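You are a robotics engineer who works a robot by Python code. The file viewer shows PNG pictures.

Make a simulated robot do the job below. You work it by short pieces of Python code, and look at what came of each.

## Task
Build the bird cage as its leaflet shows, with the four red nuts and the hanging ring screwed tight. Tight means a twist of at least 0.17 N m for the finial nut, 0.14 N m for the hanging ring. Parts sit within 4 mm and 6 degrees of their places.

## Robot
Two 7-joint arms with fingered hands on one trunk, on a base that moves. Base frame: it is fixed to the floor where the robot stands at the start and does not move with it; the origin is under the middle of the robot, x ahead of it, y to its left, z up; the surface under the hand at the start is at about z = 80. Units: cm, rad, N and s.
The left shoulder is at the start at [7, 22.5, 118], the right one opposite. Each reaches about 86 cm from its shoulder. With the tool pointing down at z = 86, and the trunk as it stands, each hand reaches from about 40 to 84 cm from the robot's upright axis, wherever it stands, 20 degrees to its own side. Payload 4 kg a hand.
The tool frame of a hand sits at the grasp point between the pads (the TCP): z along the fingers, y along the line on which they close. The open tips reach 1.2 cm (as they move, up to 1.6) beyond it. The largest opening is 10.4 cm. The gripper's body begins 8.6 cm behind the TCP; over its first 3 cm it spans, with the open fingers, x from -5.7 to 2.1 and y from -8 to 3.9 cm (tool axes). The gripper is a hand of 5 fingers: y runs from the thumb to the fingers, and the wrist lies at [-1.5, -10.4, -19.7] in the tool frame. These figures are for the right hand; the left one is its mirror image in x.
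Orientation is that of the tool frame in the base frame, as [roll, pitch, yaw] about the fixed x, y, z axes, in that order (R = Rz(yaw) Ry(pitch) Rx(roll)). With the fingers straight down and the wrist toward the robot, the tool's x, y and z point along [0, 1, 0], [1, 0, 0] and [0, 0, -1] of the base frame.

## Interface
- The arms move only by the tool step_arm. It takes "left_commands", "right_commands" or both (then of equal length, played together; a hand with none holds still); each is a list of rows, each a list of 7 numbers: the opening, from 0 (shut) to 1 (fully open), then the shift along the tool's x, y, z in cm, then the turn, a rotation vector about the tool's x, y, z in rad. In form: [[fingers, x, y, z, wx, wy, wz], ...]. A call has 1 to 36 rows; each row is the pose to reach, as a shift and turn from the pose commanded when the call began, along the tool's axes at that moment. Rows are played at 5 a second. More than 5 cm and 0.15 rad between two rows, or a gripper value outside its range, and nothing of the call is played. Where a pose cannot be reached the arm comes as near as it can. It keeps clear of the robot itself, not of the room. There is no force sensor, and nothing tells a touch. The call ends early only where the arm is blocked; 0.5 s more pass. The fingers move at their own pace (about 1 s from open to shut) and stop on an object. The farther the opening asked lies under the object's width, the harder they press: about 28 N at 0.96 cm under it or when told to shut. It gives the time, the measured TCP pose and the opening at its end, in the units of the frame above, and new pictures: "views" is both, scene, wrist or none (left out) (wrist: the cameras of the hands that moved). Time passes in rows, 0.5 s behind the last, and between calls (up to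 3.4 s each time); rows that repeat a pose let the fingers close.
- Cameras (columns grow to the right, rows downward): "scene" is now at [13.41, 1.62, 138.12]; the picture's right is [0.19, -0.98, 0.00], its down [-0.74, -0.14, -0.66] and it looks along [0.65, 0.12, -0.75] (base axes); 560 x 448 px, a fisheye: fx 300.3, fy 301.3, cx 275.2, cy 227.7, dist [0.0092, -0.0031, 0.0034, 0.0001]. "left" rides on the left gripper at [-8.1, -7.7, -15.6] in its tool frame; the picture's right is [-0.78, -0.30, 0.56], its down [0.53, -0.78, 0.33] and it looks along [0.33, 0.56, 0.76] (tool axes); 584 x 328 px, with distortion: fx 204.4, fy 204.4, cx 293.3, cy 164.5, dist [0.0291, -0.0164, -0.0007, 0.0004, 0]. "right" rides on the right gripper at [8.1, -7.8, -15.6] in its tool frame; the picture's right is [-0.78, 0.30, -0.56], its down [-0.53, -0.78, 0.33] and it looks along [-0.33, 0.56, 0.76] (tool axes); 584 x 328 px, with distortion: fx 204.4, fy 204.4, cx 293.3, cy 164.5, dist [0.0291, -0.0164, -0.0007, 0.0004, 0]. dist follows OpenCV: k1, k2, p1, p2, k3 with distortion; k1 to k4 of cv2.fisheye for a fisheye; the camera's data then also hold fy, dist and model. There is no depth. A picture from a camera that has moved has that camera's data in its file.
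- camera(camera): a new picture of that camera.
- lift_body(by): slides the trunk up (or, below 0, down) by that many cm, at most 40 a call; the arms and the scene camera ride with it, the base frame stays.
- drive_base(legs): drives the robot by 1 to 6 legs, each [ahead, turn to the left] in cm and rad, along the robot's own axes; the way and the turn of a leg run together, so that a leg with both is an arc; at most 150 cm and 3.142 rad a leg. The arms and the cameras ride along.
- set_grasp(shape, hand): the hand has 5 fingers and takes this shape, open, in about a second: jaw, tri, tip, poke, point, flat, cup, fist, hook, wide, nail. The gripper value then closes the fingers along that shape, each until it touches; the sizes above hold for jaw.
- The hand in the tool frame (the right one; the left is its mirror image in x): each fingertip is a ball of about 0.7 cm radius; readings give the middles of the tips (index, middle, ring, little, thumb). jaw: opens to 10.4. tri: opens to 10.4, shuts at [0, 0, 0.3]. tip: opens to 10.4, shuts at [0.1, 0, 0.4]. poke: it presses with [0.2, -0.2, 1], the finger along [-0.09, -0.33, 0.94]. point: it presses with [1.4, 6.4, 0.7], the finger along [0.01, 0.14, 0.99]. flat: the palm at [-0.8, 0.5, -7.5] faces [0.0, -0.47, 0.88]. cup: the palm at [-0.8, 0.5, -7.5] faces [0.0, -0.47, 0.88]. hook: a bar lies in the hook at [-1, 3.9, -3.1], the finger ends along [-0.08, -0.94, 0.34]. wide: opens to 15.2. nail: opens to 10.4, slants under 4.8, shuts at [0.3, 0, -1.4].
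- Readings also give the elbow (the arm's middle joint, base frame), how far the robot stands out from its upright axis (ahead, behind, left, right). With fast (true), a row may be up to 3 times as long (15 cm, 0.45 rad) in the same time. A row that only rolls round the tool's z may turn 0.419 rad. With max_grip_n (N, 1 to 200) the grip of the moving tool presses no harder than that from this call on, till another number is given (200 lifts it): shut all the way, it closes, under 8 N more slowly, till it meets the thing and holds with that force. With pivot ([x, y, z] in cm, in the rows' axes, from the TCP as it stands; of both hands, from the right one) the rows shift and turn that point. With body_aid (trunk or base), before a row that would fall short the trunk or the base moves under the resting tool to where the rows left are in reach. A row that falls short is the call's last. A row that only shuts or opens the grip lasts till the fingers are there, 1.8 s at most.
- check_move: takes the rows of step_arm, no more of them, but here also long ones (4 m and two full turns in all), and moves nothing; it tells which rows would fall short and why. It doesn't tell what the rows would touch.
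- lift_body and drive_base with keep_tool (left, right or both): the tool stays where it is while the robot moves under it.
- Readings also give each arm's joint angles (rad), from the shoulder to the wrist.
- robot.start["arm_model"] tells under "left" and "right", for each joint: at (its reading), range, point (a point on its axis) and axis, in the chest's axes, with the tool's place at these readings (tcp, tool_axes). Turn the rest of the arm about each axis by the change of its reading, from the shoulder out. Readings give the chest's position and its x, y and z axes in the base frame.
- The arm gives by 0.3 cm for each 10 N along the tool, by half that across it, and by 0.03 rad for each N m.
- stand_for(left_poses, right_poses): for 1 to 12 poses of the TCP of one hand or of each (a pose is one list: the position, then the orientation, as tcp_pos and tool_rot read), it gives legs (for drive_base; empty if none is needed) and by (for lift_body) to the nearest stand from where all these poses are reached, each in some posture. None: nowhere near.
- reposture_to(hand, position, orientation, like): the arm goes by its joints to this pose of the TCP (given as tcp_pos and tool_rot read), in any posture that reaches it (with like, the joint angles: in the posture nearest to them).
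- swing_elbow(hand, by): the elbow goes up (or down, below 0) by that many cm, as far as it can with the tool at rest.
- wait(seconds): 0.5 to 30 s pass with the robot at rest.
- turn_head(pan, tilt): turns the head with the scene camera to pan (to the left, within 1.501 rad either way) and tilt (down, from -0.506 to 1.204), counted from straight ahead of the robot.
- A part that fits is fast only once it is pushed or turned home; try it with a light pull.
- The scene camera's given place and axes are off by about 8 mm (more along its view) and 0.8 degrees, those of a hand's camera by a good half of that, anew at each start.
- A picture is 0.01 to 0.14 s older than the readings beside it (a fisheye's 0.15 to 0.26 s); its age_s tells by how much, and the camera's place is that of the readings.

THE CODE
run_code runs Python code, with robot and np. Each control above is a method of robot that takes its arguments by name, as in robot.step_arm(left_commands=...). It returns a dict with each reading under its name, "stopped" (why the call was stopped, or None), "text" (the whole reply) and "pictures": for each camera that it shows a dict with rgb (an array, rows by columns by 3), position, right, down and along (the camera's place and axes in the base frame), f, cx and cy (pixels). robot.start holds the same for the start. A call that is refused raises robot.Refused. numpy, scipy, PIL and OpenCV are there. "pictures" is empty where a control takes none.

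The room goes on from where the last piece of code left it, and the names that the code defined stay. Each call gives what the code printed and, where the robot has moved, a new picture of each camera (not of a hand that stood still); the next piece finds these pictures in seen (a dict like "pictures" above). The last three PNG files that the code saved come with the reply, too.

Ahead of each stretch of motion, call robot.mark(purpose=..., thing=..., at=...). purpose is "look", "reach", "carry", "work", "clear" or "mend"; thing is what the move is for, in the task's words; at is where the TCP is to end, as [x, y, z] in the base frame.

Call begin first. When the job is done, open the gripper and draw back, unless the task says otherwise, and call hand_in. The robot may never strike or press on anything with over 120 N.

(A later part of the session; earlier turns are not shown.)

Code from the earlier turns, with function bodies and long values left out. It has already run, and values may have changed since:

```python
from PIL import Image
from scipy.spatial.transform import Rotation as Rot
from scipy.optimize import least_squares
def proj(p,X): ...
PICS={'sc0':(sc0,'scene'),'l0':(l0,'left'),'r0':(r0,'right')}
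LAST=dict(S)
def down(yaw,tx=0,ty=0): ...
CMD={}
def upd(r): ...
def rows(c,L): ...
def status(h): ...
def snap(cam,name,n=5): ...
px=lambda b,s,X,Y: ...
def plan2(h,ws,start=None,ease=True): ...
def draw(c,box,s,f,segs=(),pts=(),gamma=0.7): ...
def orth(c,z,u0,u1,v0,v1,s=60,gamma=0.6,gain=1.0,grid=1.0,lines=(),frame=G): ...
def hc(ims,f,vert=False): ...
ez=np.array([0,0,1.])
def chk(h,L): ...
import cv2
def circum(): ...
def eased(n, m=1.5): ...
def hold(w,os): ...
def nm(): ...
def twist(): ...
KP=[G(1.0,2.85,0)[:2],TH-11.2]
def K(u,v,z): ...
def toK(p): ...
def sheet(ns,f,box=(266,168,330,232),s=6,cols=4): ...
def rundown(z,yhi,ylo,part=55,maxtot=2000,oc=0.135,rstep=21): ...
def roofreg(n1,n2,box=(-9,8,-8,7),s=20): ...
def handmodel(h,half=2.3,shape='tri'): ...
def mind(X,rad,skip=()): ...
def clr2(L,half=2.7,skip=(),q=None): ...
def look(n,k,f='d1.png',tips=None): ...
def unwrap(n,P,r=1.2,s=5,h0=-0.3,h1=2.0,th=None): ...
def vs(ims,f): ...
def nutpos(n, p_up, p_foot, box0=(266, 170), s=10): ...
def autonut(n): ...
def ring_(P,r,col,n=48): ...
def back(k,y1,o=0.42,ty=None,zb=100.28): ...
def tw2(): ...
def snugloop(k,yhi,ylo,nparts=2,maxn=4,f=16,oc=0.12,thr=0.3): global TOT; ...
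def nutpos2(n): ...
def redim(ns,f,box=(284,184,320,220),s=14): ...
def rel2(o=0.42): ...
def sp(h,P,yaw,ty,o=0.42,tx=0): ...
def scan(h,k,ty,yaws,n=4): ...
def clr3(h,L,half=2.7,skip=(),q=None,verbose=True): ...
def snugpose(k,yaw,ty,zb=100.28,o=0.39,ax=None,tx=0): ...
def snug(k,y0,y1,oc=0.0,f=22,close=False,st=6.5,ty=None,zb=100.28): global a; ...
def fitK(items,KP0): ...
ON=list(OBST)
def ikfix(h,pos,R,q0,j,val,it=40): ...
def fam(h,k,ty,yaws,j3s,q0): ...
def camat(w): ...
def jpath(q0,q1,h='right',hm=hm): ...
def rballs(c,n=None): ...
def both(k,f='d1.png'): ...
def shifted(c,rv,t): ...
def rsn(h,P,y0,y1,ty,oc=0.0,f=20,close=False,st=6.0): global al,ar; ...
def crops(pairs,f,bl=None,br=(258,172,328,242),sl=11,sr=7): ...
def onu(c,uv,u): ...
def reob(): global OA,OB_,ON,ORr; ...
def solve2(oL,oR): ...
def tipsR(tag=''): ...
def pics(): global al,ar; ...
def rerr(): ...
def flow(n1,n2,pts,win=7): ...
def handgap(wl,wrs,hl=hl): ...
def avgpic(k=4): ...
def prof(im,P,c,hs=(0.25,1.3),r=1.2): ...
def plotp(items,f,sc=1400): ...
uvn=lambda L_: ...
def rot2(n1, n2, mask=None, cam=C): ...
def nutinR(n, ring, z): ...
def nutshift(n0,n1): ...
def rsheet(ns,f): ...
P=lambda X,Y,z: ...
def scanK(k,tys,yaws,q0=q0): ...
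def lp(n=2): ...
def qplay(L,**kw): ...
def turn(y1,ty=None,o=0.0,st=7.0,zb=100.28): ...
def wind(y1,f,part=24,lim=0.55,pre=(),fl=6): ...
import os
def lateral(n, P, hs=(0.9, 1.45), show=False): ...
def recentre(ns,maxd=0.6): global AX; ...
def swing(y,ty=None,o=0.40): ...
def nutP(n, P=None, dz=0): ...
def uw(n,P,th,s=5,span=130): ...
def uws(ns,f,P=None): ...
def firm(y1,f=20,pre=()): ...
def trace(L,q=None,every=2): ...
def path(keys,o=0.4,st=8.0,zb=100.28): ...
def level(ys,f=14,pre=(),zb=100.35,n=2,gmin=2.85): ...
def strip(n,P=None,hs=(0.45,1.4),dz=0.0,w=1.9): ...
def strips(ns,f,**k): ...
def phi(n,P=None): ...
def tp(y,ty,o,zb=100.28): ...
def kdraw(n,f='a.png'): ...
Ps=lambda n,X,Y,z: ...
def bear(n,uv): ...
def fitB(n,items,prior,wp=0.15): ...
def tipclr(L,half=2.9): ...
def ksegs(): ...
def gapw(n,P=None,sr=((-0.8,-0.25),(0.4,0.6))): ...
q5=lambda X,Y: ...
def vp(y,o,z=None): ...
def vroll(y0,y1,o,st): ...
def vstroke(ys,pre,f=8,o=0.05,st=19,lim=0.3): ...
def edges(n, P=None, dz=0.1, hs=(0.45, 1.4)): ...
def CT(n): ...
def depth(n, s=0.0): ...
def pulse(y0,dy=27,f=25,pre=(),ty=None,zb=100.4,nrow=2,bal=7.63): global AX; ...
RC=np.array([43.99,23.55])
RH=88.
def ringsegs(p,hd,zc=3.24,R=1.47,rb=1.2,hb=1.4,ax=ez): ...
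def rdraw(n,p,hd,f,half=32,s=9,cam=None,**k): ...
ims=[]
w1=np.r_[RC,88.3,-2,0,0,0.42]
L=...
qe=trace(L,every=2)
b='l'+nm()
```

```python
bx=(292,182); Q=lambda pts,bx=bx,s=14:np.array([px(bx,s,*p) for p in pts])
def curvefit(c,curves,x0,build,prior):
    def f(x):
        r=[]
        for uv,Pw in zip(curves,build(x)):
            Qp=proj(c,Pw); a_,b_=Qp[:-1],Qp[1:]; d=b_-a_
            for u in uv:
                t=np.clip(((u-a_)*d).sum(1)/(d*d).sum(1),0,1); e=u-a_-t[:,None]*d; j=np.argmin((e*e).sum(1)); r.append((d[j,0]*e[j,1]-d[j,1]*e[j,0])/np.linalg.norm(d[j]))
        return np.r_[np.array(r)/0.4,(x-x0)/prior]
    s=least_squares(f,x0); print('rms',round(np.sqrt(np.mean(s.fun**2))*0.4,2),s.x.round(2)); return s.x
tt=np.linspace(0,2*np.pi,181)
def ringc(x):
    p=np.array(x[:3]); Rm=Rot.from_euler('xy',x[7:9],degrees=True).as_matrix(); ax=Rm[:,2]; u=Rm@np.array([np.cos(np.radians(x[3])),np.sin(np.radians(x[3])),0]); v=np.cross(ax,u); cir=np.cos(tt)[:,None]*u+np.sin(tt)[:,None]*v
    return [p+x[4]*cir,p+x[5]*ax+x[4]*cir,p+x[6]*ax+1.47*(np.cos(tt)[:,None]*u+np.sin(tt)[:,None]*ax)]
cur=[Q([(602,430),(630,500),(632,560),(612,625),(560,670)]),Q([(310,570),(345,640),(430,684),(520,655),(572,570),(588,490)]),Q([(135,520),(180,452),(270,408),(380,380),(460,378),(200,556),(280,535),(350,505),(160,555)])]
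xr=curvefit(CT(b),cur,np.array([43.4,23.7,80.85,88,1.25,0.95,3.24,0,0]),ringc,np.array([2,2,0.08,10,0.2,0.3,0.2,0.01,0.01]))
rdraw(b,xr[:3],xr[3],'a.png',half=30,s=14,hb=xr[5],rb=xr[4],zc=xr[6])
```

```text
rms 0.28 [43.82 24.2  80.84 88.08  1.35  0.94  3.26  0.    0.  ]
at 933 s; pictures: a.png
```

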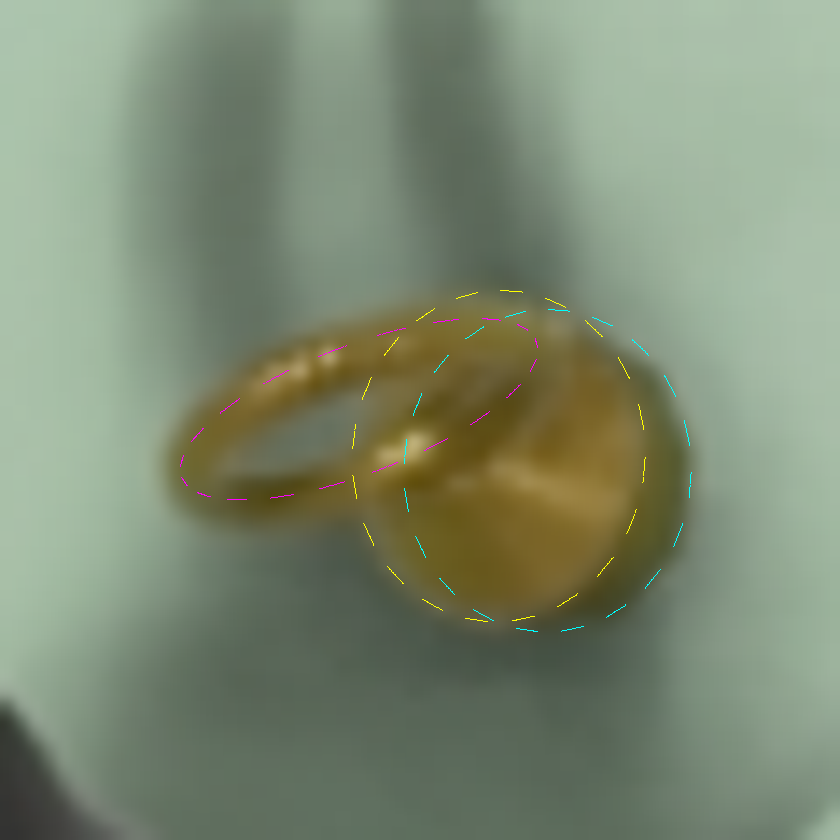

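```python
RP=xr[:3].copy()
I=orth(CT(b),80.85,-7,5,-6,6,s=60,frame=lambda u,v,z:np.array([RP[0]+u,RP[1]+v,z])); I.save('a.png')
```

```text
at 933 s; pictures: a.png
```

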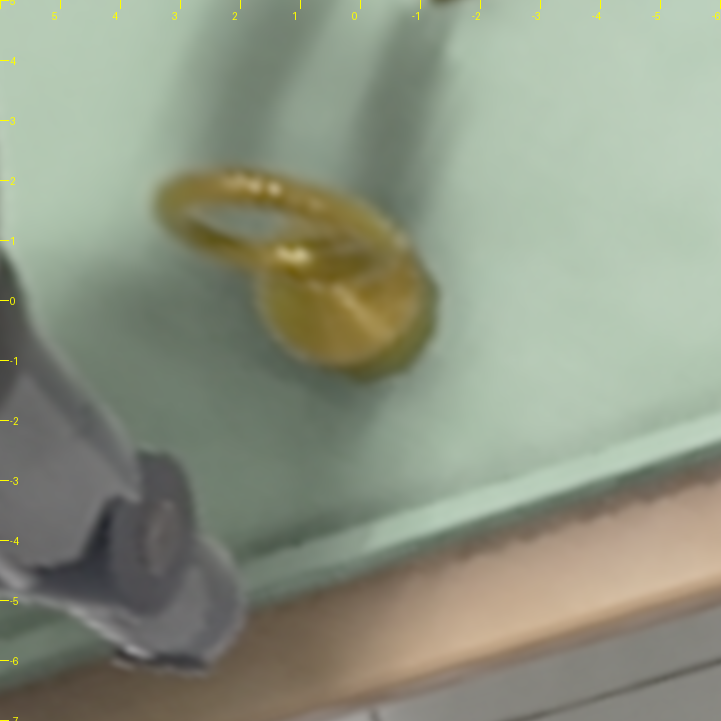

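```python
p=RP-down(-2)@np.array([0.10,0.10,0])
L=[np.r_[p[:2],z,-2,0,0,o] for z,o in ((87.2,0.75),(85.8,0.52),(84.3,0.38),(83.0,0.35),(82.25,0.34),(81.95,0.33),(81.95,0.26),(81.95,0.16),(81.95,0.16))]
robot.mark(purpose='reach',thing='hanging ring',at=[round(float(x),1) for x in L[-1][:3]])
qplay(L,max_grip_n=10); status('left'); print(circum())
g0='l'+nm(); snap('left',g0,8); print(g0,rdraw(g0,RP,88,'a.png',half=36,s=12,hb=0.94,rb=1.33,zc=3.26))
```

```text
left t 936.0 cmd [43.72 24.1  81.95 -2.    0.    0.    0.16] | err [ 0.09 -0.07  0.04] rot [ 0.11 -0.15 -0.17] open 2.43 q [ 0.69  1.36 -2.13  2.23 -0.51 -1.13  2.23] elb [39.2, 46.86, 124.04]
(array([0.1 , 0.19]), 1.84, [[-0.79, 1.81, 0.33], [0.89, 1.86, 0.25], [-0.09, -1.64, 0.23]])
l382 (252, 165, 324, 237)
at 936 s; pictures: scene, left, a.png
```

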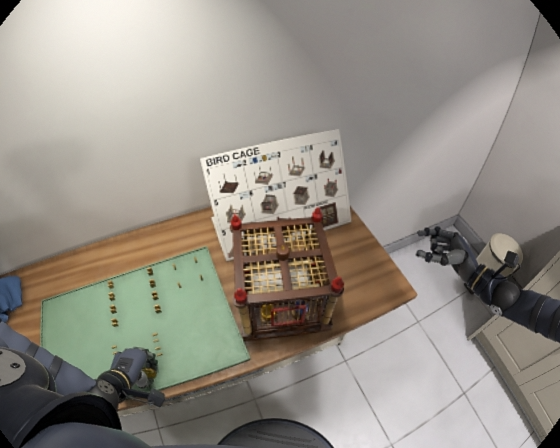

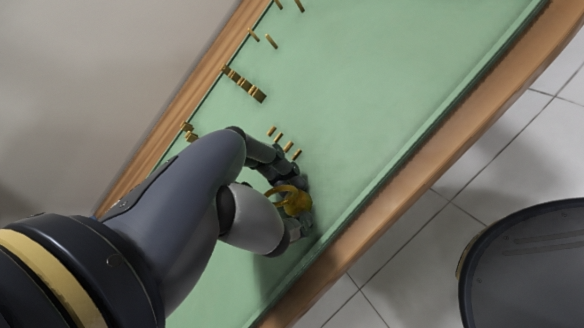

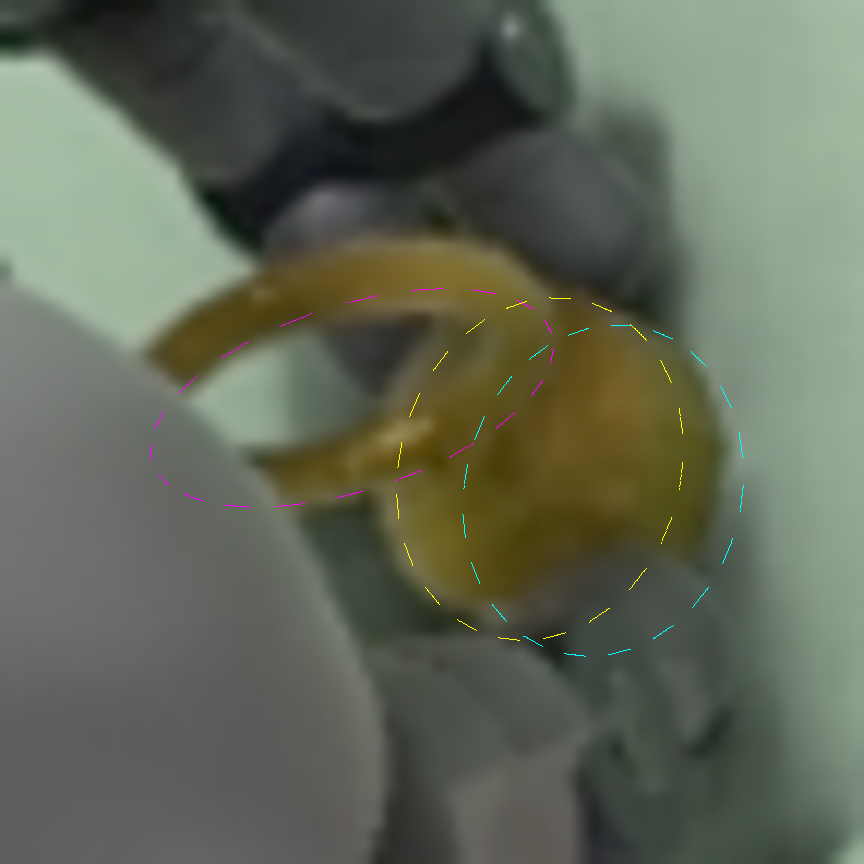

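```python
s_='s'+nm(); snap('scene',s_); kdraw(s_,'a.png')
RINH=np.array([0.10,0.19,1.12]); ST=K(0,0,102.55)
def rp(foot,yaw,o=0.16,tx=0,ty=0): return np.r_[np.array(foot)-down(yaw,tx,ty)@RINH,yaw,tx,ty,o]
YP=55; w1=rp(ST+[0,0,2.7],YP)
L=plan2('left',[dict(d=[0,0,0.8],n=1),dict(d=[0.3,0,2.5],n=1.5),dict(p=[49,22.5,91],yaw=3,v=3.5),dict(p=[56,16,103],yaw=22,v=4),dict(p=[60,6,108.3],yaw=38,v=4),dict(p=w1[:3]+[0,0.5,1.3],yaw=52,v=4),dict(p=w1[:3],yaw=YP,v=1)])
print(len(L)); qe=trace(L,every=2); chk('left',L)
_=trace([rp(K(0,0,101.4),y) for y in np.arange(55,100,10)],q=qe,every=1)
_=trace([rp(K(0,0,101.4),y) for y in np.arange(55,-225,-15)],q=qe,every=3)
```

```text
17
[-2.  0.  0.] [ 0.52  1.41 -1.93  2.26 -0.51 -1.1   2.18] dq 0.20 mg 0.26 e 0.00 clr 1.5 ring_2 elb [ 38.  47. 125.]
[-1.  0.  0.] [ 0.37  1.49 -1.68  2.36 -0.4  -1.09  2.07] dq 0.11 mg 0.15 e 0.00 clr 2.8 ring_2 elb [ 36.  48. 127.]
[5. 0. 0.] [ 0.42  1.53 -1.47  2.48 -0.09 -1.17  1.94] dq 0.17 mg 0.03 e 0.00 clr 7.5 ring_2 elb [ 36.  48. 129.]
[14.  0.  0.] [ 0.56  1.44 -1.25  2.5   0.28 -1.47  1.85] dq 0.19 mg 0.01 e 2.58 clr 12.7 nutNL elb [ 39.  47. 126.]
[24.  0.  0.] [ 0.8   1.18 -1.13  2.5   0.57 -1.86  1.88] dq 0.20 mg 0.01 e 0.73 clr 11.2 nutNL elb [ 44.  43. 122.]
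[34.  0.  0.] [ 1.35  0.9  -1.51  2.35  0.89 -2.    2.23] dq 0.33 mg 0.01 e 0.44 clr 7.4 nutNL elb [ 53.  35. 127.]
[43.  0.  0.] [ 1.66  0.6  -1.8   2.1   1.18 -1.92  2.51] dq 0.16 mg 0.09 e 0.00 clr 7.4 nutNL elb [ 57.  25. 134.]
[50.  0.  0.] [ 1.77  0.31 -1.93  1.8   1.38 -1.81  2.63] dq 0.15 mg 0.20 e 0.00 clr 6.9 boss elb [ 58.  16. 137.]
[55.  0.  0.] [ 1.78  0.18 -1.99  1.64  1.47 -1.76  2.68] dq 0.05 mg 0.25 e 0.00 clr 6.0 boss elb [ 57.  12. 138.]
left hand would fall short: row 6, 7, 8, 9, 10, 11, 12, 13 (row 6: joint 4 at its end (1 is at the shoulder); short by 1.0 cm and 0.017 rad; another posture of the arm reaches the last pose; with body_aid the robot looks for a place from which the rows are in reach)
left fingertips at the last pose, as now bent (base frame): [[64.7, -8.6, 106.0], [63.4, -7.5, 106.0], [60.6, -8.7, 112.6], [59.6, -8.2, 113.2], [62.2, -10.9, 106.1]]
[55.  0.  0.] [ 1.71  0.16 -2.02  1.61  1.41 -1.72  2.7 ] dq 0.08 mg 0.29 e 0.00 clr 2.7 boss elb [ 57.  11. 135.]
[65.  0.  0.] [ 1.69  0.14 -2.01  1.53  1.5  -1.76  2.8 ] dq 0.10 mg 0.20 e 0.00 clr 2.7 boss elb [ 57.  10. 135.]
[75.  0.  0.] [ 1.69  0.11 -2.02  1.44  1.6  -1.78  2.9 ] dq 0.10 mg 0.10 e 0.00 clr 2.7 boss elb [ 57.   9. 134.]
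[85.  0.  0.] [ 1.69  0.08 -2.05  1.36  1.71 -1.79  2.99] dq 0.11 mg 0.01 e 0.01 clr 2.7 boss elb [ 57.   9. 135.]
[95.  0.  0.] [ 1.75  0.03 -2.16  1.28  1.9  -1.73  2.99] dq 0.19 mg 0.01 e 0.31 clr 2.7 boss elb [ 56.   7. 136.]
[55.  0.  0.] [ 1.71  0.16 -2.02  1.61  1.41 -1.72  2.7 ] dq 0.08 mg 0.29 e 0.00 clr 2.7 boss elb [ 57.  11. 135.]
[10.  0.  0.] [ 1.66  0.39 -1.96  1.94  0.94 -1.53  2.14] dq 0.22 mg 0.48 e 0.00 clr 2.7 boss elb [ 58.  19. 133.]
[-35.   0.   0.] [ 1.52  0.69 -1.82  2.04  0.77 -1.09  1.3 ] dq 0.31 mg 0.47 e 0.00 clr 2.7 boss elb [ 56.  28. 130.]
[-80.   0.   0.] [ 1.46  0.78 -1.72  1.85  1.44 -0.73 -0.01] dq 0.51 mg 0.66 e 0.00 clr 2.7 boss elb [ 55.  31. 128.]
[-125.    0.    0.] [ 1.29  0.62 -1.43  1.49  1.93 -1.22 -1.14] dq 0.29 mg 0.79 e 0.00 clr 2.7 boss elb [ 56.  26. 124.]
[-170.    0.    0.] [ 1.33  0.36 -1.44  1.14  1.97 -1.72 -1.86] dq 0.23 mg 0.29 e 0.00 clr 2.7 boss elb [ 57.  18. 124.]
[-215.    0.    0.] [ 1.47  0.16 -1.71  1.02  1.92 -1.93 -2.54] dq 0.22 mg 0.07 e 0.00 clr 2.7 boss elb [ 57.  11. 128.]
at 936 s; pictures: scene, a.png
```

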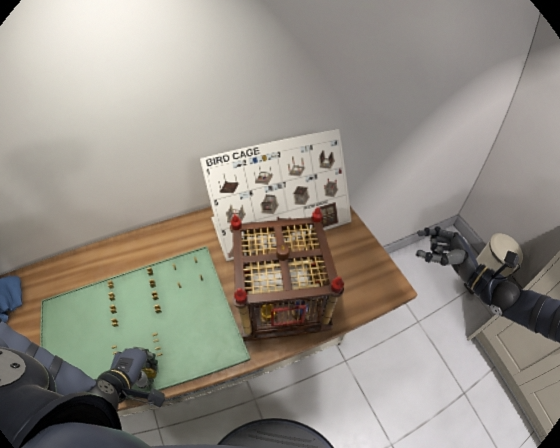

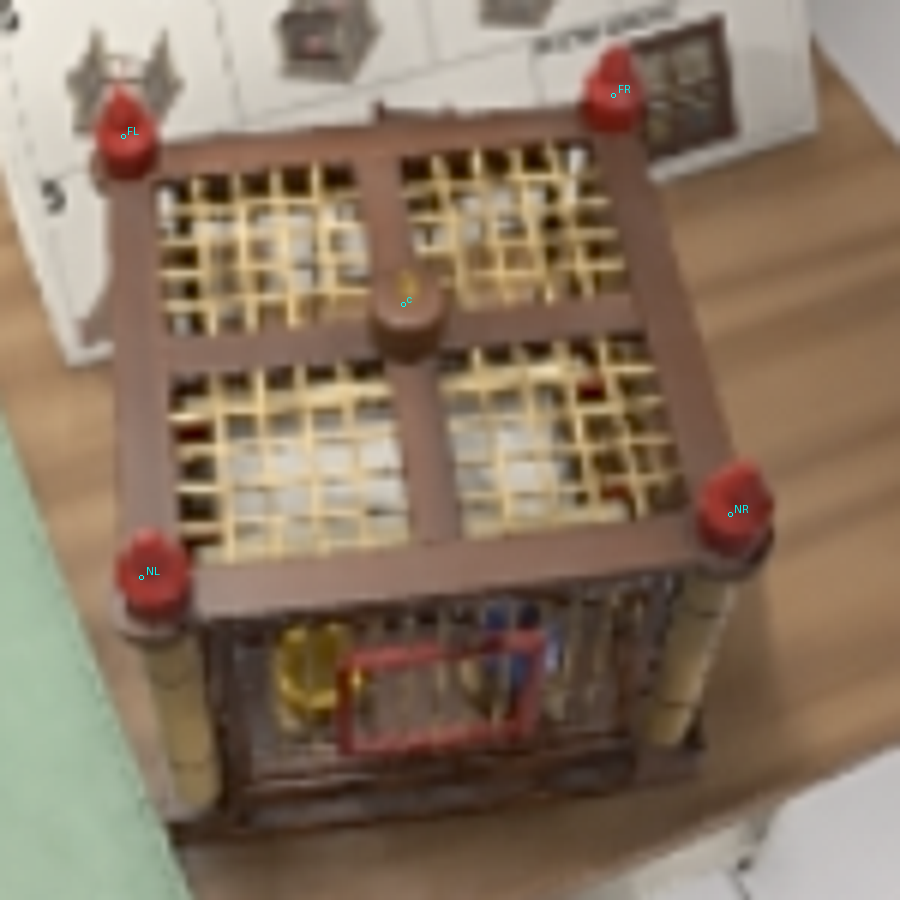

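```python
KP[0]=np.array(KP[0])+np.array([0.05,-0.1]); KP[1]+=0.7; reob(); ST=K(0,0,102.55); YP=52; w1=rp(ST+[0,0,2.7],YP)
L=plan2('left',[dict(d=[0,0,0.8],n=1),dict(d=[0.3,0,2.5],n=1.5),dict(p=[53,21.5,88.5],yaw=0,v=3.8),dict(p=[63,15,98],yaw=8,v=4),dict(p=[65,9,107.6],yaw=18,v=4),dict(p=w1[:3]+[0.3,1.5,1.3],yaw=48,v=4),dict(p=w1[:3],yaw=YP,v=1)])
print(len(L)); qe=trace(L,every=2)
cl=[round(float(mind((w[:3]+down(*w[3:6])@RINH)[None],np.array([1.5]),[n for n in ON if n.startswith('ring')])[0]),1) for w in L]; print(cl)
r=robot.check_move(left_commands=rows(CMD['left'],L)); print(r['text'][:200]); assert 'every row is in reach' in r['text'] and min(cl[:-2])>1.0
robot.mark(purpose='carry',thing='hanging ring',at=[round(float(x),1) for x in rp(K(0,0,102.0),YP)[:3]])
qplay(L); status('left'); print(circum())
h1='l'+nm(); snap('left',h1,8); foot=CMD['left'][:3]+down(*CMD['left'][3:6])@RINH; print(h1,foot)
segs=ringsegs(foot,YP+90,hb=0.94,rb=1.33,zc=3.26)
for h_,r_ in ((101.4,1.3),(102.55,0.3)):
    Pp=[K(r_*np.cos(x),r_*np.sin(x),h_) for x in np.linspace(0,2*np.pi,49)]; segs+=[(Pp[i],Pp[i+1],'lime') for i in range(0,48,2)]
draw(CT(h1),(258,168,348,238),12,'a.png',segs,(),gamma=0.7)
```

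```text
19
[-2.  0.  0.] [ 0.52  1.4  -1.93  2.26 -0.51 -1.1   2.18] dq 0.20 mg 0.26 e 0.00 clr 1.4 ring_2 elb [ 38.  47. 125.]
[-2.  0.  0.] [ 0.37  1.47 -1.68  2.33 -0.4  -1.07  2.07] dq 0.12 mg 0.19 e 0.00 clr 1.9 ring_2 elb [ 37.  48. 126.]
[-0.  0.  0.] [ 0.42  1.46 -1.46  2.33 -0.11 -1.05  1.88] dq 0.16 mg 0.18 e 0.00 clr 5.2 ring_3 elb [ 37.  48. 127.]
[3. 0. 0.] [ 0.53  1.4  -1.29  2.33  0.2  -1.16  1.69] dq 0.15 mg 0.18 e 0.00 clr 9.1 nutNL elb [ 39.  47. 125.]
[7. 0. 0.] [ 0.68  1.27 -1.15  2.3   0.43 -1.37  1.57] dq 0.11 mg 0.21 e 0.00 clr 9.7 nutNL elb [ 42.  45. 123.]
[13.  0.  0.] [ 0.88  1.11 -1.1   2.28  0.59 -1.66  1.58] dq 0.15 mg 0.23 e 0.00 clr 10.8 roof_16 elb [ 46.  41. 122.]
[22.  0.  0.] [ 1.16  0.89 -1.26  2.2   0.73 -1.91  1.79] dq 0.15 mg 0.10 e 0.00 clr 9.2 nutFL elb [ 52.  35. 123.]
[35.  0.  0.] [ 1.48  0.6  -1.6   2.01  0.98 -1.97  2.24] dq 0.23 mg 0.04 e 0.00 clr 7.4 nutFL elb [ 57.  25. 129.]
[47.  0.  0.] [ 1.68  0.32 -1.83  1.77  1.27 -1.87  2.54] dq 0.13 mg 0.13 e 0.00 clr 6.5 boss elb [ 58.  16. 134.]
[52.  0.  0.] [ 1.75  0.2  -1.95  1.66  1.41 -1.78  2.64] dq 0.05 mg 0.22 e 0.00 clr 6.0 boss elb [ 57.  12. 137.]
[23.5, 23.4, 22.4, 20.9, 19.5, 18.1, 16.9, 15.5, 13.3, 11.2, 9.7, 8.8, 7.6, 6.1, 5.7, 4.4, 2.7, 1.9, 1.2]
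every row is in reach
left fingertips at the last pose, as now bent (base frame): [[64.8, -8.8, 106.0], [63.6, -7.6, 106.0], [60.7, -8.7, 112.6], [59.8, -8.1, 113.2], [62.2, -11.0, 106.1]]
left t 940.2 cmd [ 63.1   -9.58 106.37  52.     0.     0.     0.16] | err [-0.02 -0.17 -0.03] rot [ 0.28 -0.07 -0.02] open 2.0 q [ 1.68  0.22 -1.85  1.66  1.33 -1.87  2.62] elb [57.62, 12.86, 133.99]
(array([0.11, 0.21]), 1.75, [[-0.82, 1.69, 0.3], [0.92, 1.76, 0.34], [-0.16, -1.52, 0.2]])
l384 [ 63.14  -9.37 105.25]
at 940 s; pictures: scene, left, a.png
```

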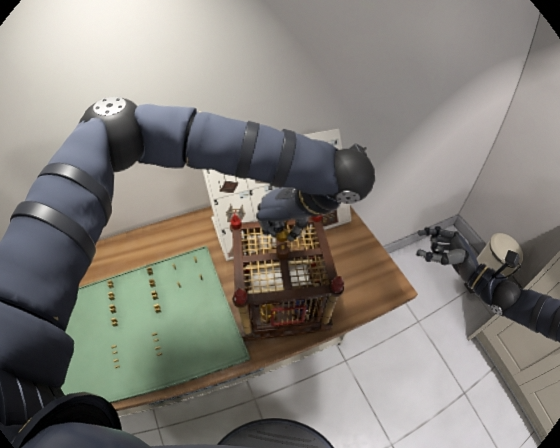

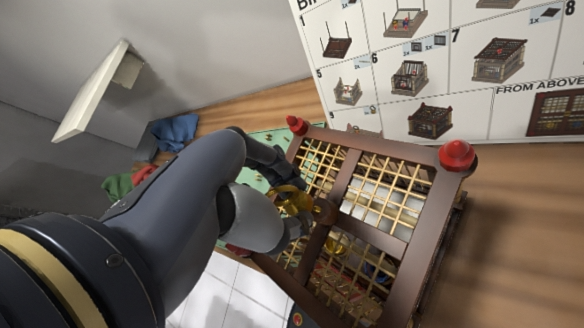

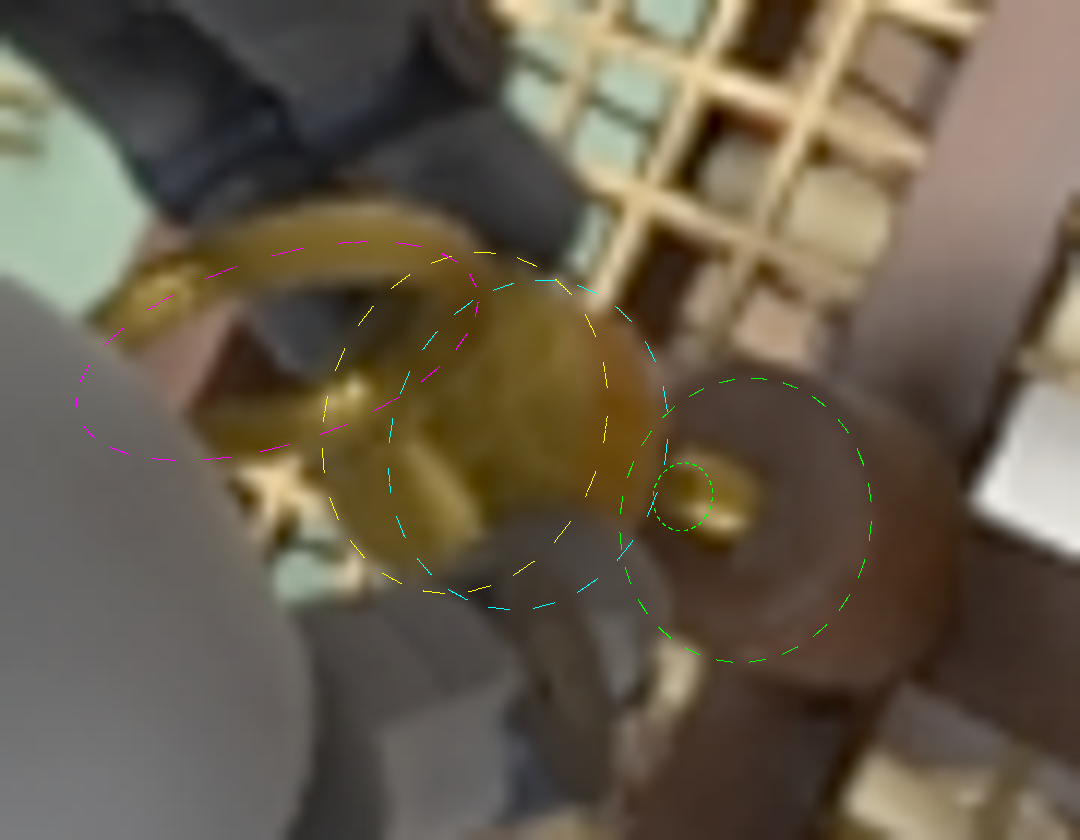

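```python
bx=(252,165); Q=lambda pts,bx,s:np.array([px(bx,s,*p) for p in pts])
cur=[Q([(675,337),(714,410),(724,457),(711,540)],bx,12),Q([(384,510),(400,563),(450,606),(398,388),(655,400),(660,470)],bx,12),Q([(170,372),(250,307),(380,272),(470,277),(268,480),(350,463),(410,437)],bx,12)]
x1=curvefit(CT(g0),cur,np.r_[RP+[0.1,0,0],88,1.33,0.94,3.26,0,0],ringc,np.array([1,1,0.08,10,0.03,0.05,0.03,3,3]))
w=PICS[g0][0]['cmd']['left']; Rg=down(*w[3:6]); print('in hand',(Rg.T@(x1[:3]-w[:3])).round(2),'axis',(Rg.T@Rot.from_euler('xy',x1[7:9],degrees=True).as_matrix()[:,2]).round(3))
print(flow(g0,h1,[(283,188),(277,191),(290,189),(280,204),(286,202)],win=7))
fr=lambda u,v,z:K(u,v,z)
hc([orth(CT(h1),101.42,-2.5,2.5,-2.5,2.5,s=120,gamma=0.55,gain=1.4,grid=0.5,frame=K),orth(CT(h1),99.3,-12,12,-12,12,s=25,frame=K,lines=[(K(u,-11,99.3),K(u,11,99.3),'cyan') for u in (-10.4,-8.6,-0.88,0.88,8.6,10.4)]+[(K(-11,v,99.3),K(11,v,99.3),'cyan') for v in (-10.4,-8.6,-0.88,0.88,8.6,10.4)])],'a.png'); print(toK(CT(h1)['position']))
sheet([g0,h1],'b.png',box=(258,172,328,232),s=12,cols=2)
```

```text
rms 0.27 [44.05 24.31 80.82 86.15  1.33  0.96  3.26  0.86 -0.01]
in hand [0.22 0.33 1.13] axis [-0.01  0.   -1.  ]
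[[-0.12999999523162842, 0.25], [-2.930000066757202, -2.5399999618530273], [0.699999988079071, -0.46000000834465027], [-50.529998779296875, 43.58000183105469], [-2.759999990463257, 7.960000038146973]]
[  1.37 -11.17 122.11]
at 940 s; pictures: a.png, b.png
```

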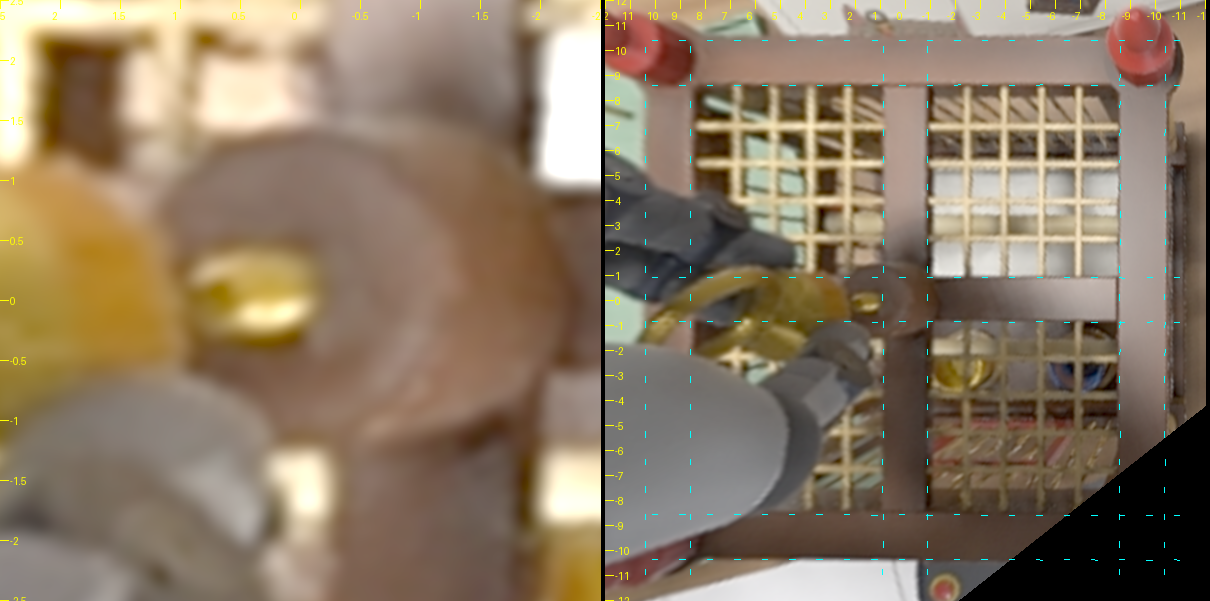

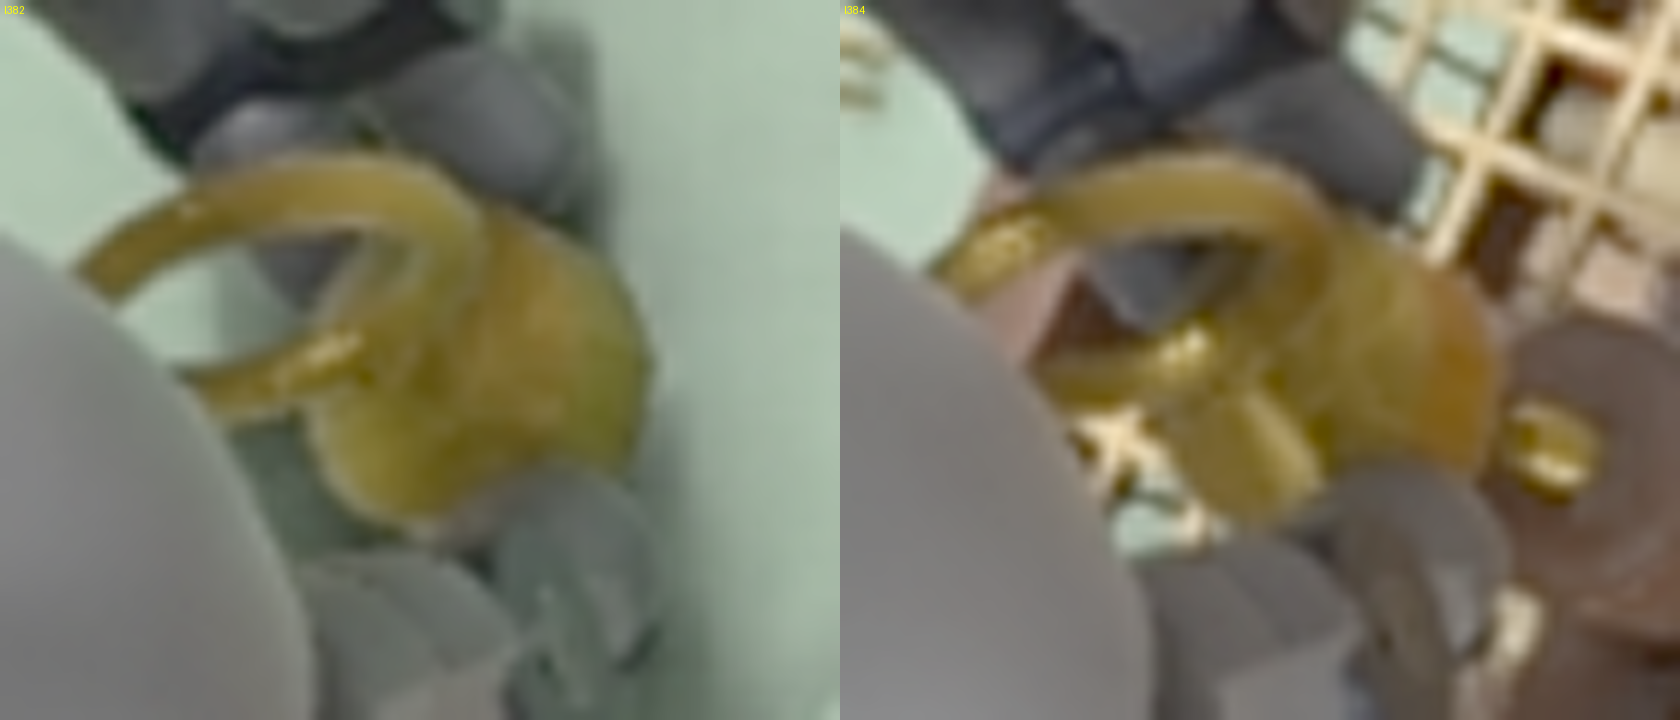

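```python
RINH=np.array([0.15,0.30,1.15]); AX=K(0.07,0.02,0)[:2]
qplay([rp(np.r_[AX,z],YP) for z in (104.4,103.5,103.05)]); status('left')
h2='l'+nm(); snap('left',h2,8)
def kshift(n1,n2,box=(-7,7,-9,-2),z=99.1,s=40):
    u0,u1,v0,v1=box; m=1.0
    A=orth(CT(n1),z,u0,u1,v0,v1,s,frame=K).raw.mean(2).astype(np.float32); B=orth(CT(n2),z,u0-m/2,u1+m/2,v0-m/2,v1+m/2,s,frame=K).raw.mean(2).astype(np.float32)
    r=cv2.matchTemplate(B,A,cv2.TM_CCOEFF_NORMED); y,x=np.unravel_index(r.argmax(),r.shape); return np.round([-(y-s*m/2)/s,-(x-s*m/2)/s,r.max()],2)
print(kshift(h1,h2,(2,10,-9,-2)),kshift(h1,h2,(2,10,1.5,5)))
def rdr(n,f):
    w=PICS[n][0]['cmd']['left']; foot=w[:3]+down(*w[3:6])@RINH; segs=ringsegs(foot,w[3]+88,hb=0.96,rb=1.33,zc=3.26)
    for h_,r_ in ((101.42,1.3),(99.3,1.3),(102.55,0.3)):
        Pp=[np.r_[AX+r_*np.array([np.cos(x),np.sin(x)]),h_] for x in np.linspace(0,2*np.pi,49)]; segs+=[(Pp[i],Pp[i+1],'lime') for i in range(0,48,2)]
    draw(CT(n),(258,168,348,238),12,f,segs,(),gamma=0.7)
rdr(h2,'a.png')
```

```text
left t 941.1 cmd [ 63.14  -9.68 104.2   52.     0.     0.     0.16] | err [ 0.04 -0.08  0.07] rot [ 0.31 -0.03 -0.14] open 2.05 q [ 1.64  0.21 -1.87  1.64  1.3  -1.85  2.62] elb [57.87, 12.68, 132.81]
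[-0.   -0.02  0.95] [-0.   -0.    0.83]
at 941 s; pictures: scene, left, a.png
```

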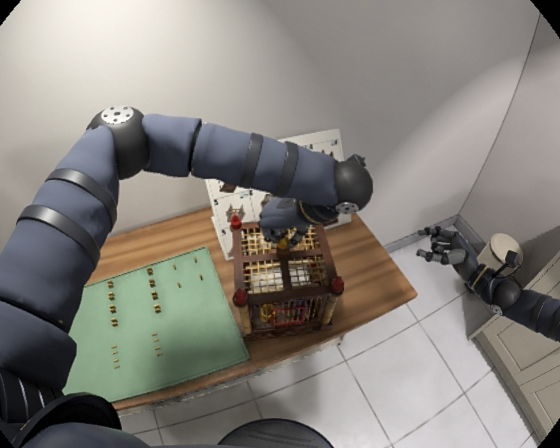

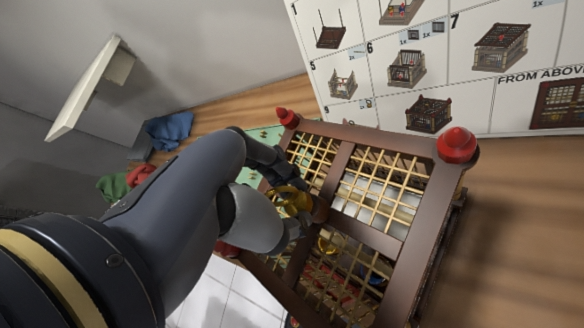

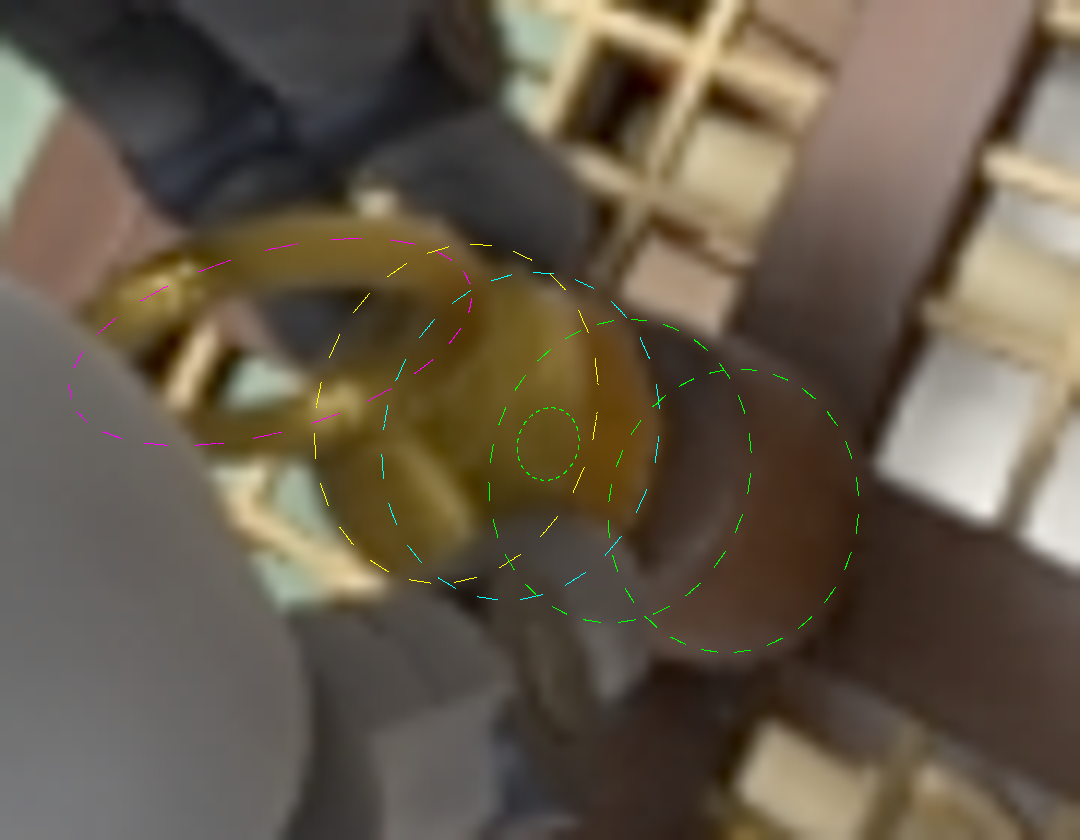

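```python
qplay([rp(np.r_[AX,z],YP) for z in (102.7,102.35,102.0)]); status('left'); print(circum())
h3='l'+nm(); snap('left',h3,8); print(kshift(h2,h3,(2,10,-9,-2)),kshift(h2,h3,(2,10,1.5,5))); rdr(h3,'a.png')
```

```text
left t 942.2 cmd [ 63.14  -9.68 103.15  52.     0.     0.     0.16] | err [0.07 0.04 0.05] rot [ 0.38 -0.22 -0.02] open 1.73 q [ 1.62  0.21 -1.88  1.63  1.28 -1.84  2.63] elb [57.68, 12.69, 132.25]
(array([0.06, 0.22]), 1.65, [[-0.92, 1.55, 0.4], [0.88, 1.65, 0.37], [-0.03, -1.42, 0.13]])
[-0.08 -0.08  0.97] [-0.05 -0.12  0.89]
at 942 s; pictures: scene, left, a.png
```

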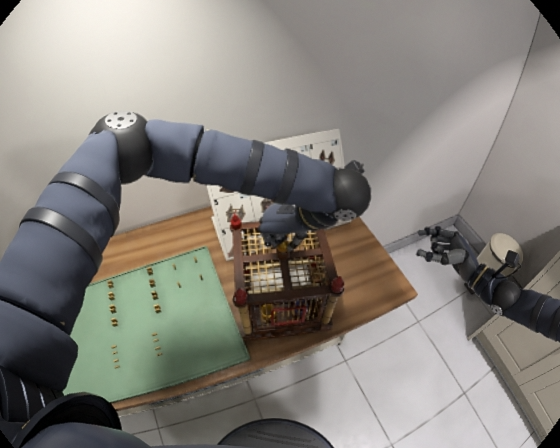

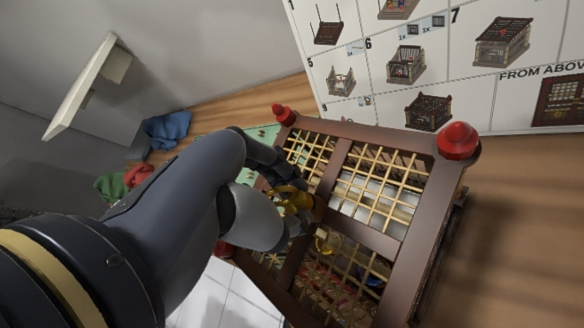

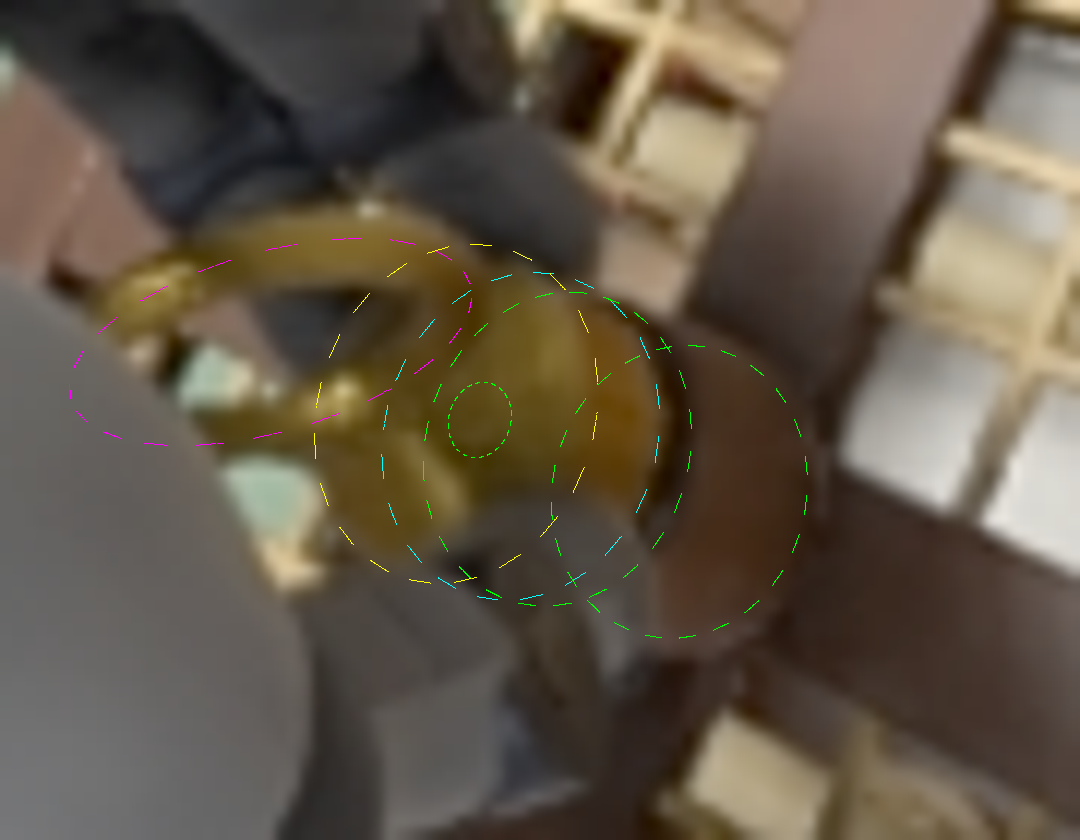

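```python
RINH=np.array([0.09,0.21,1.15]); AX=np.array([63.21,-9.40])
def rroll(y0,y1,o,st,z0,z1=None,nz=None):
    z1=z0 if z1 is None else z1; n=2
    while np.diff(np.r_[0,eased(n)]).max()*abs(y1-y0)>st: n+=1
    nz=n if nz is None else nz
    return [rp(np.r_[AX,z0+(z1-z0)*min(1,(i+1)/nz)],y0+(y1-y0)*t,o) for i,t in enumerate(eased(n))]
L=[rp(np.r_[AX,101.88],52)]+rroll(52,-70,0.16,14,101.88,101.75)
print(robot.check_move(left_commands=rows(CMD['left'],L+rroll(-70,-192,0.16,14,101.75,101.7)))['text'][:120])
robot.mark(purpose='work',thing='hanging ring',at=[round(float(x),1) for x in rp(np.r_[AX,101.42],-190)[:3]])
qplay(L); status('left'); print(circum()); h4='l'+nm(); snap('left',h4,3)
if circum()[1]>1.45 and abs(twist())<0.35:
    qplay(rroll(-70,-192,0.16,14,101.75,101.7)); status('left'); print(circum())
h5='l'+nm(); snap('left',h5,8); rdr(h4,'a.png'); rdr(h5,'b.png')
```

```text
every row is in reach
left fingertips at the last pose, as now bent (base frame): [[62.1, -8.2, 102.4], [61.6, -10.0, 10
left t 944.9 cmd [ 63.05  -9.23 102.9  -70.     0.     0.     0.16] | err [ 0.03  0.05 -0.02] rot [-0.12 -0.1  -0.12] open 1.97 q [ 1.84  0.67 -2.2   1.91  1.3  -0.46  0.49] elb [55.84, 28.13, 137.25]
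(array([0.04, 0.18]), 1.69, [[-0.97, 1.54, 0.3], [0.89, 1.64, 0.27], [-0.12, -1.51, 0.22]])
left t 947.3 cmd [  63.43   -9.36  102.85 -192.      0.      0.      0.16] | err [ 0.06 -0.    0.06] rot [-0.32  0.16  0.07] open 1.74 q [ 1.49  0.23 -1.75  1.02  2.11 -1.77 -2.25] elb [57.74, 13.14, 128.75]
(array([-0.13,  0.19]), 1.67, [[-0.93, 1.65, 0.32], [0.84, 1.54, 0.33], [-0.12, -1.48, 0.27]])
at 947 s; pictures: scene, left, a.png, b.png
```

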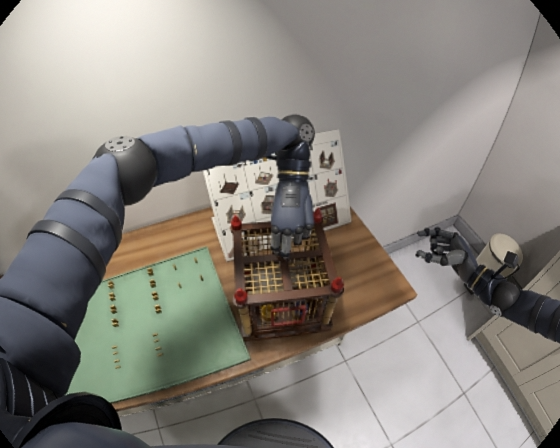

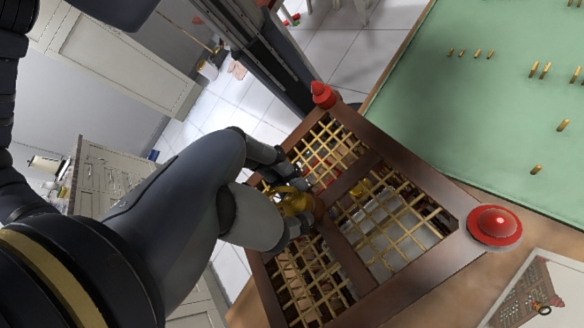

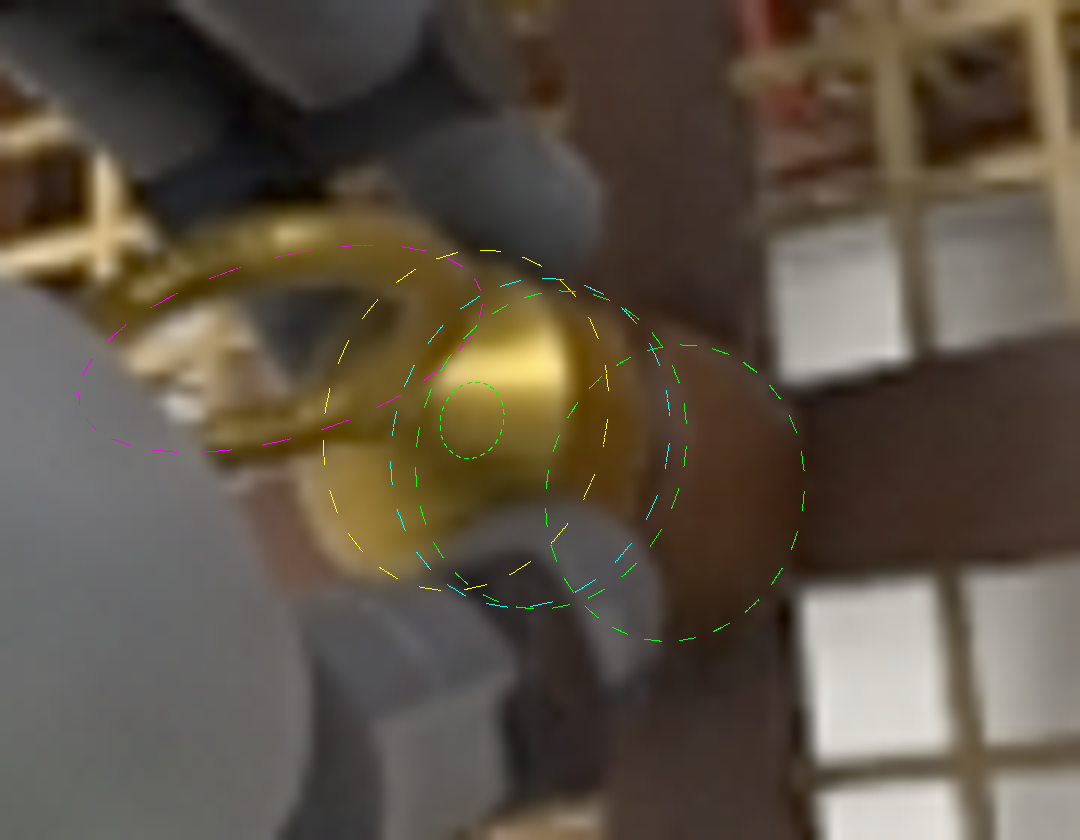

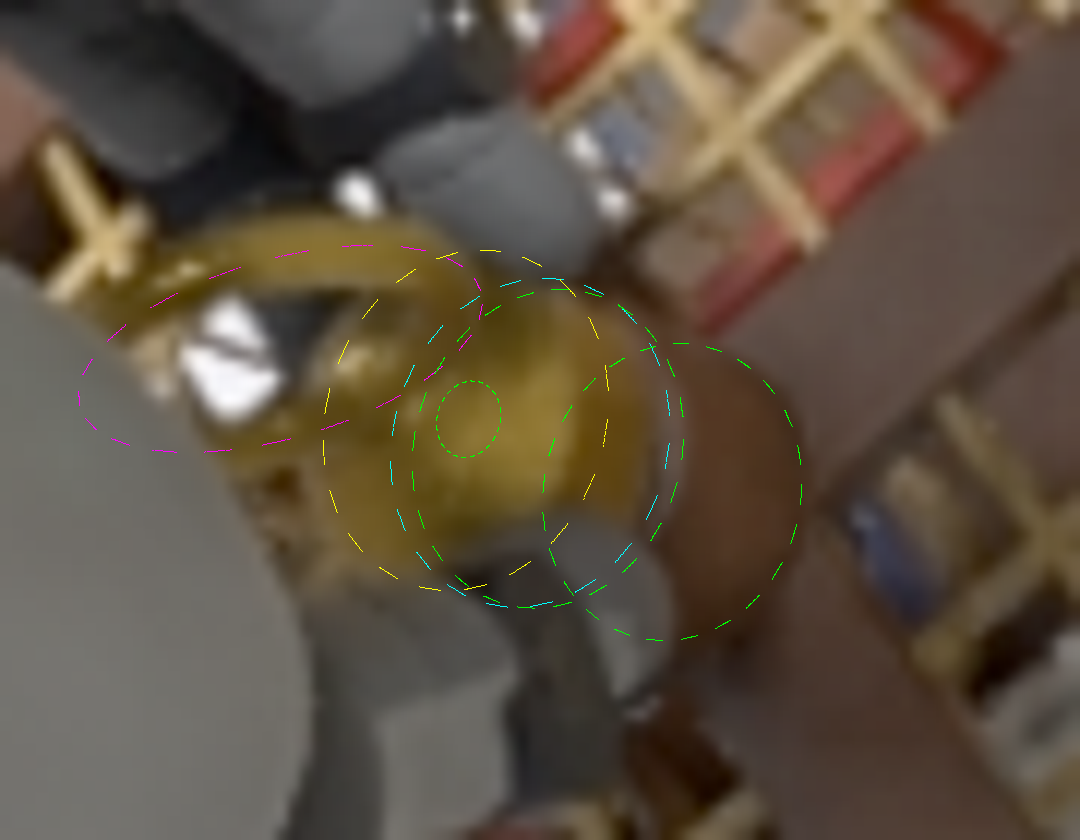

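```python
RINH=np.array([0.02,0.17,1.15]); TOTR=244; OP=[]; EN=[]
def rstroke(z,ys=(-12,-192),f=9,oc=0.15):
    global TOTR
    w=CMD['left']; zf=(w[:3]+down(*w[3:6])@RINH)[2]
    qplay(hold(w,[0.37])+rroll(w[3],ys[0],0.40,23,zf,z)); a='l'+nm(); snap('left',a,5); OP.append(a)
    pre=[rp(np.r_[AX,z],ys[0],0.28),rp(np.r_[AX,z],ys[0],oc)]; y=ys[0]
    for y1 in ys[1:]:
        qplay(pre+rroll(y,y1,oc,20,z),max_grip_n=f); pre=[]; TOTR+=y-y1; y=y1; e='l'+nm(); snap('left',e,3); EN.append(e); c=circum()
        print(a,e,'t',LAST['time_s'],'tot',TOTR,'twist',twist(),c[0],c[1])
        if twist()>0.38 or c[1]<1.45: return False
    return True
for z in (101.98,101.94,101.90):
    if not rstroke(z): break
sheet(OP,'a.png',box=(258,168,338,238),s=7,cols=3); sheet(EN,'b.png',box=(258,168,338,238),s=7,cols=3)
```

```text
l389 l390 t 954.8 tot 424 twist 0.11 [-0.18  0.07] 1.8
l391 l392 t 962.4 tot 604 twist 0.11 [0.09 0.12] 1.76
l393 l394 t 970.4 tot 784 twist 0.24 [0.19 0.16] 1.8
at 970 s; pictures: scene, left, a.png, b.png
```

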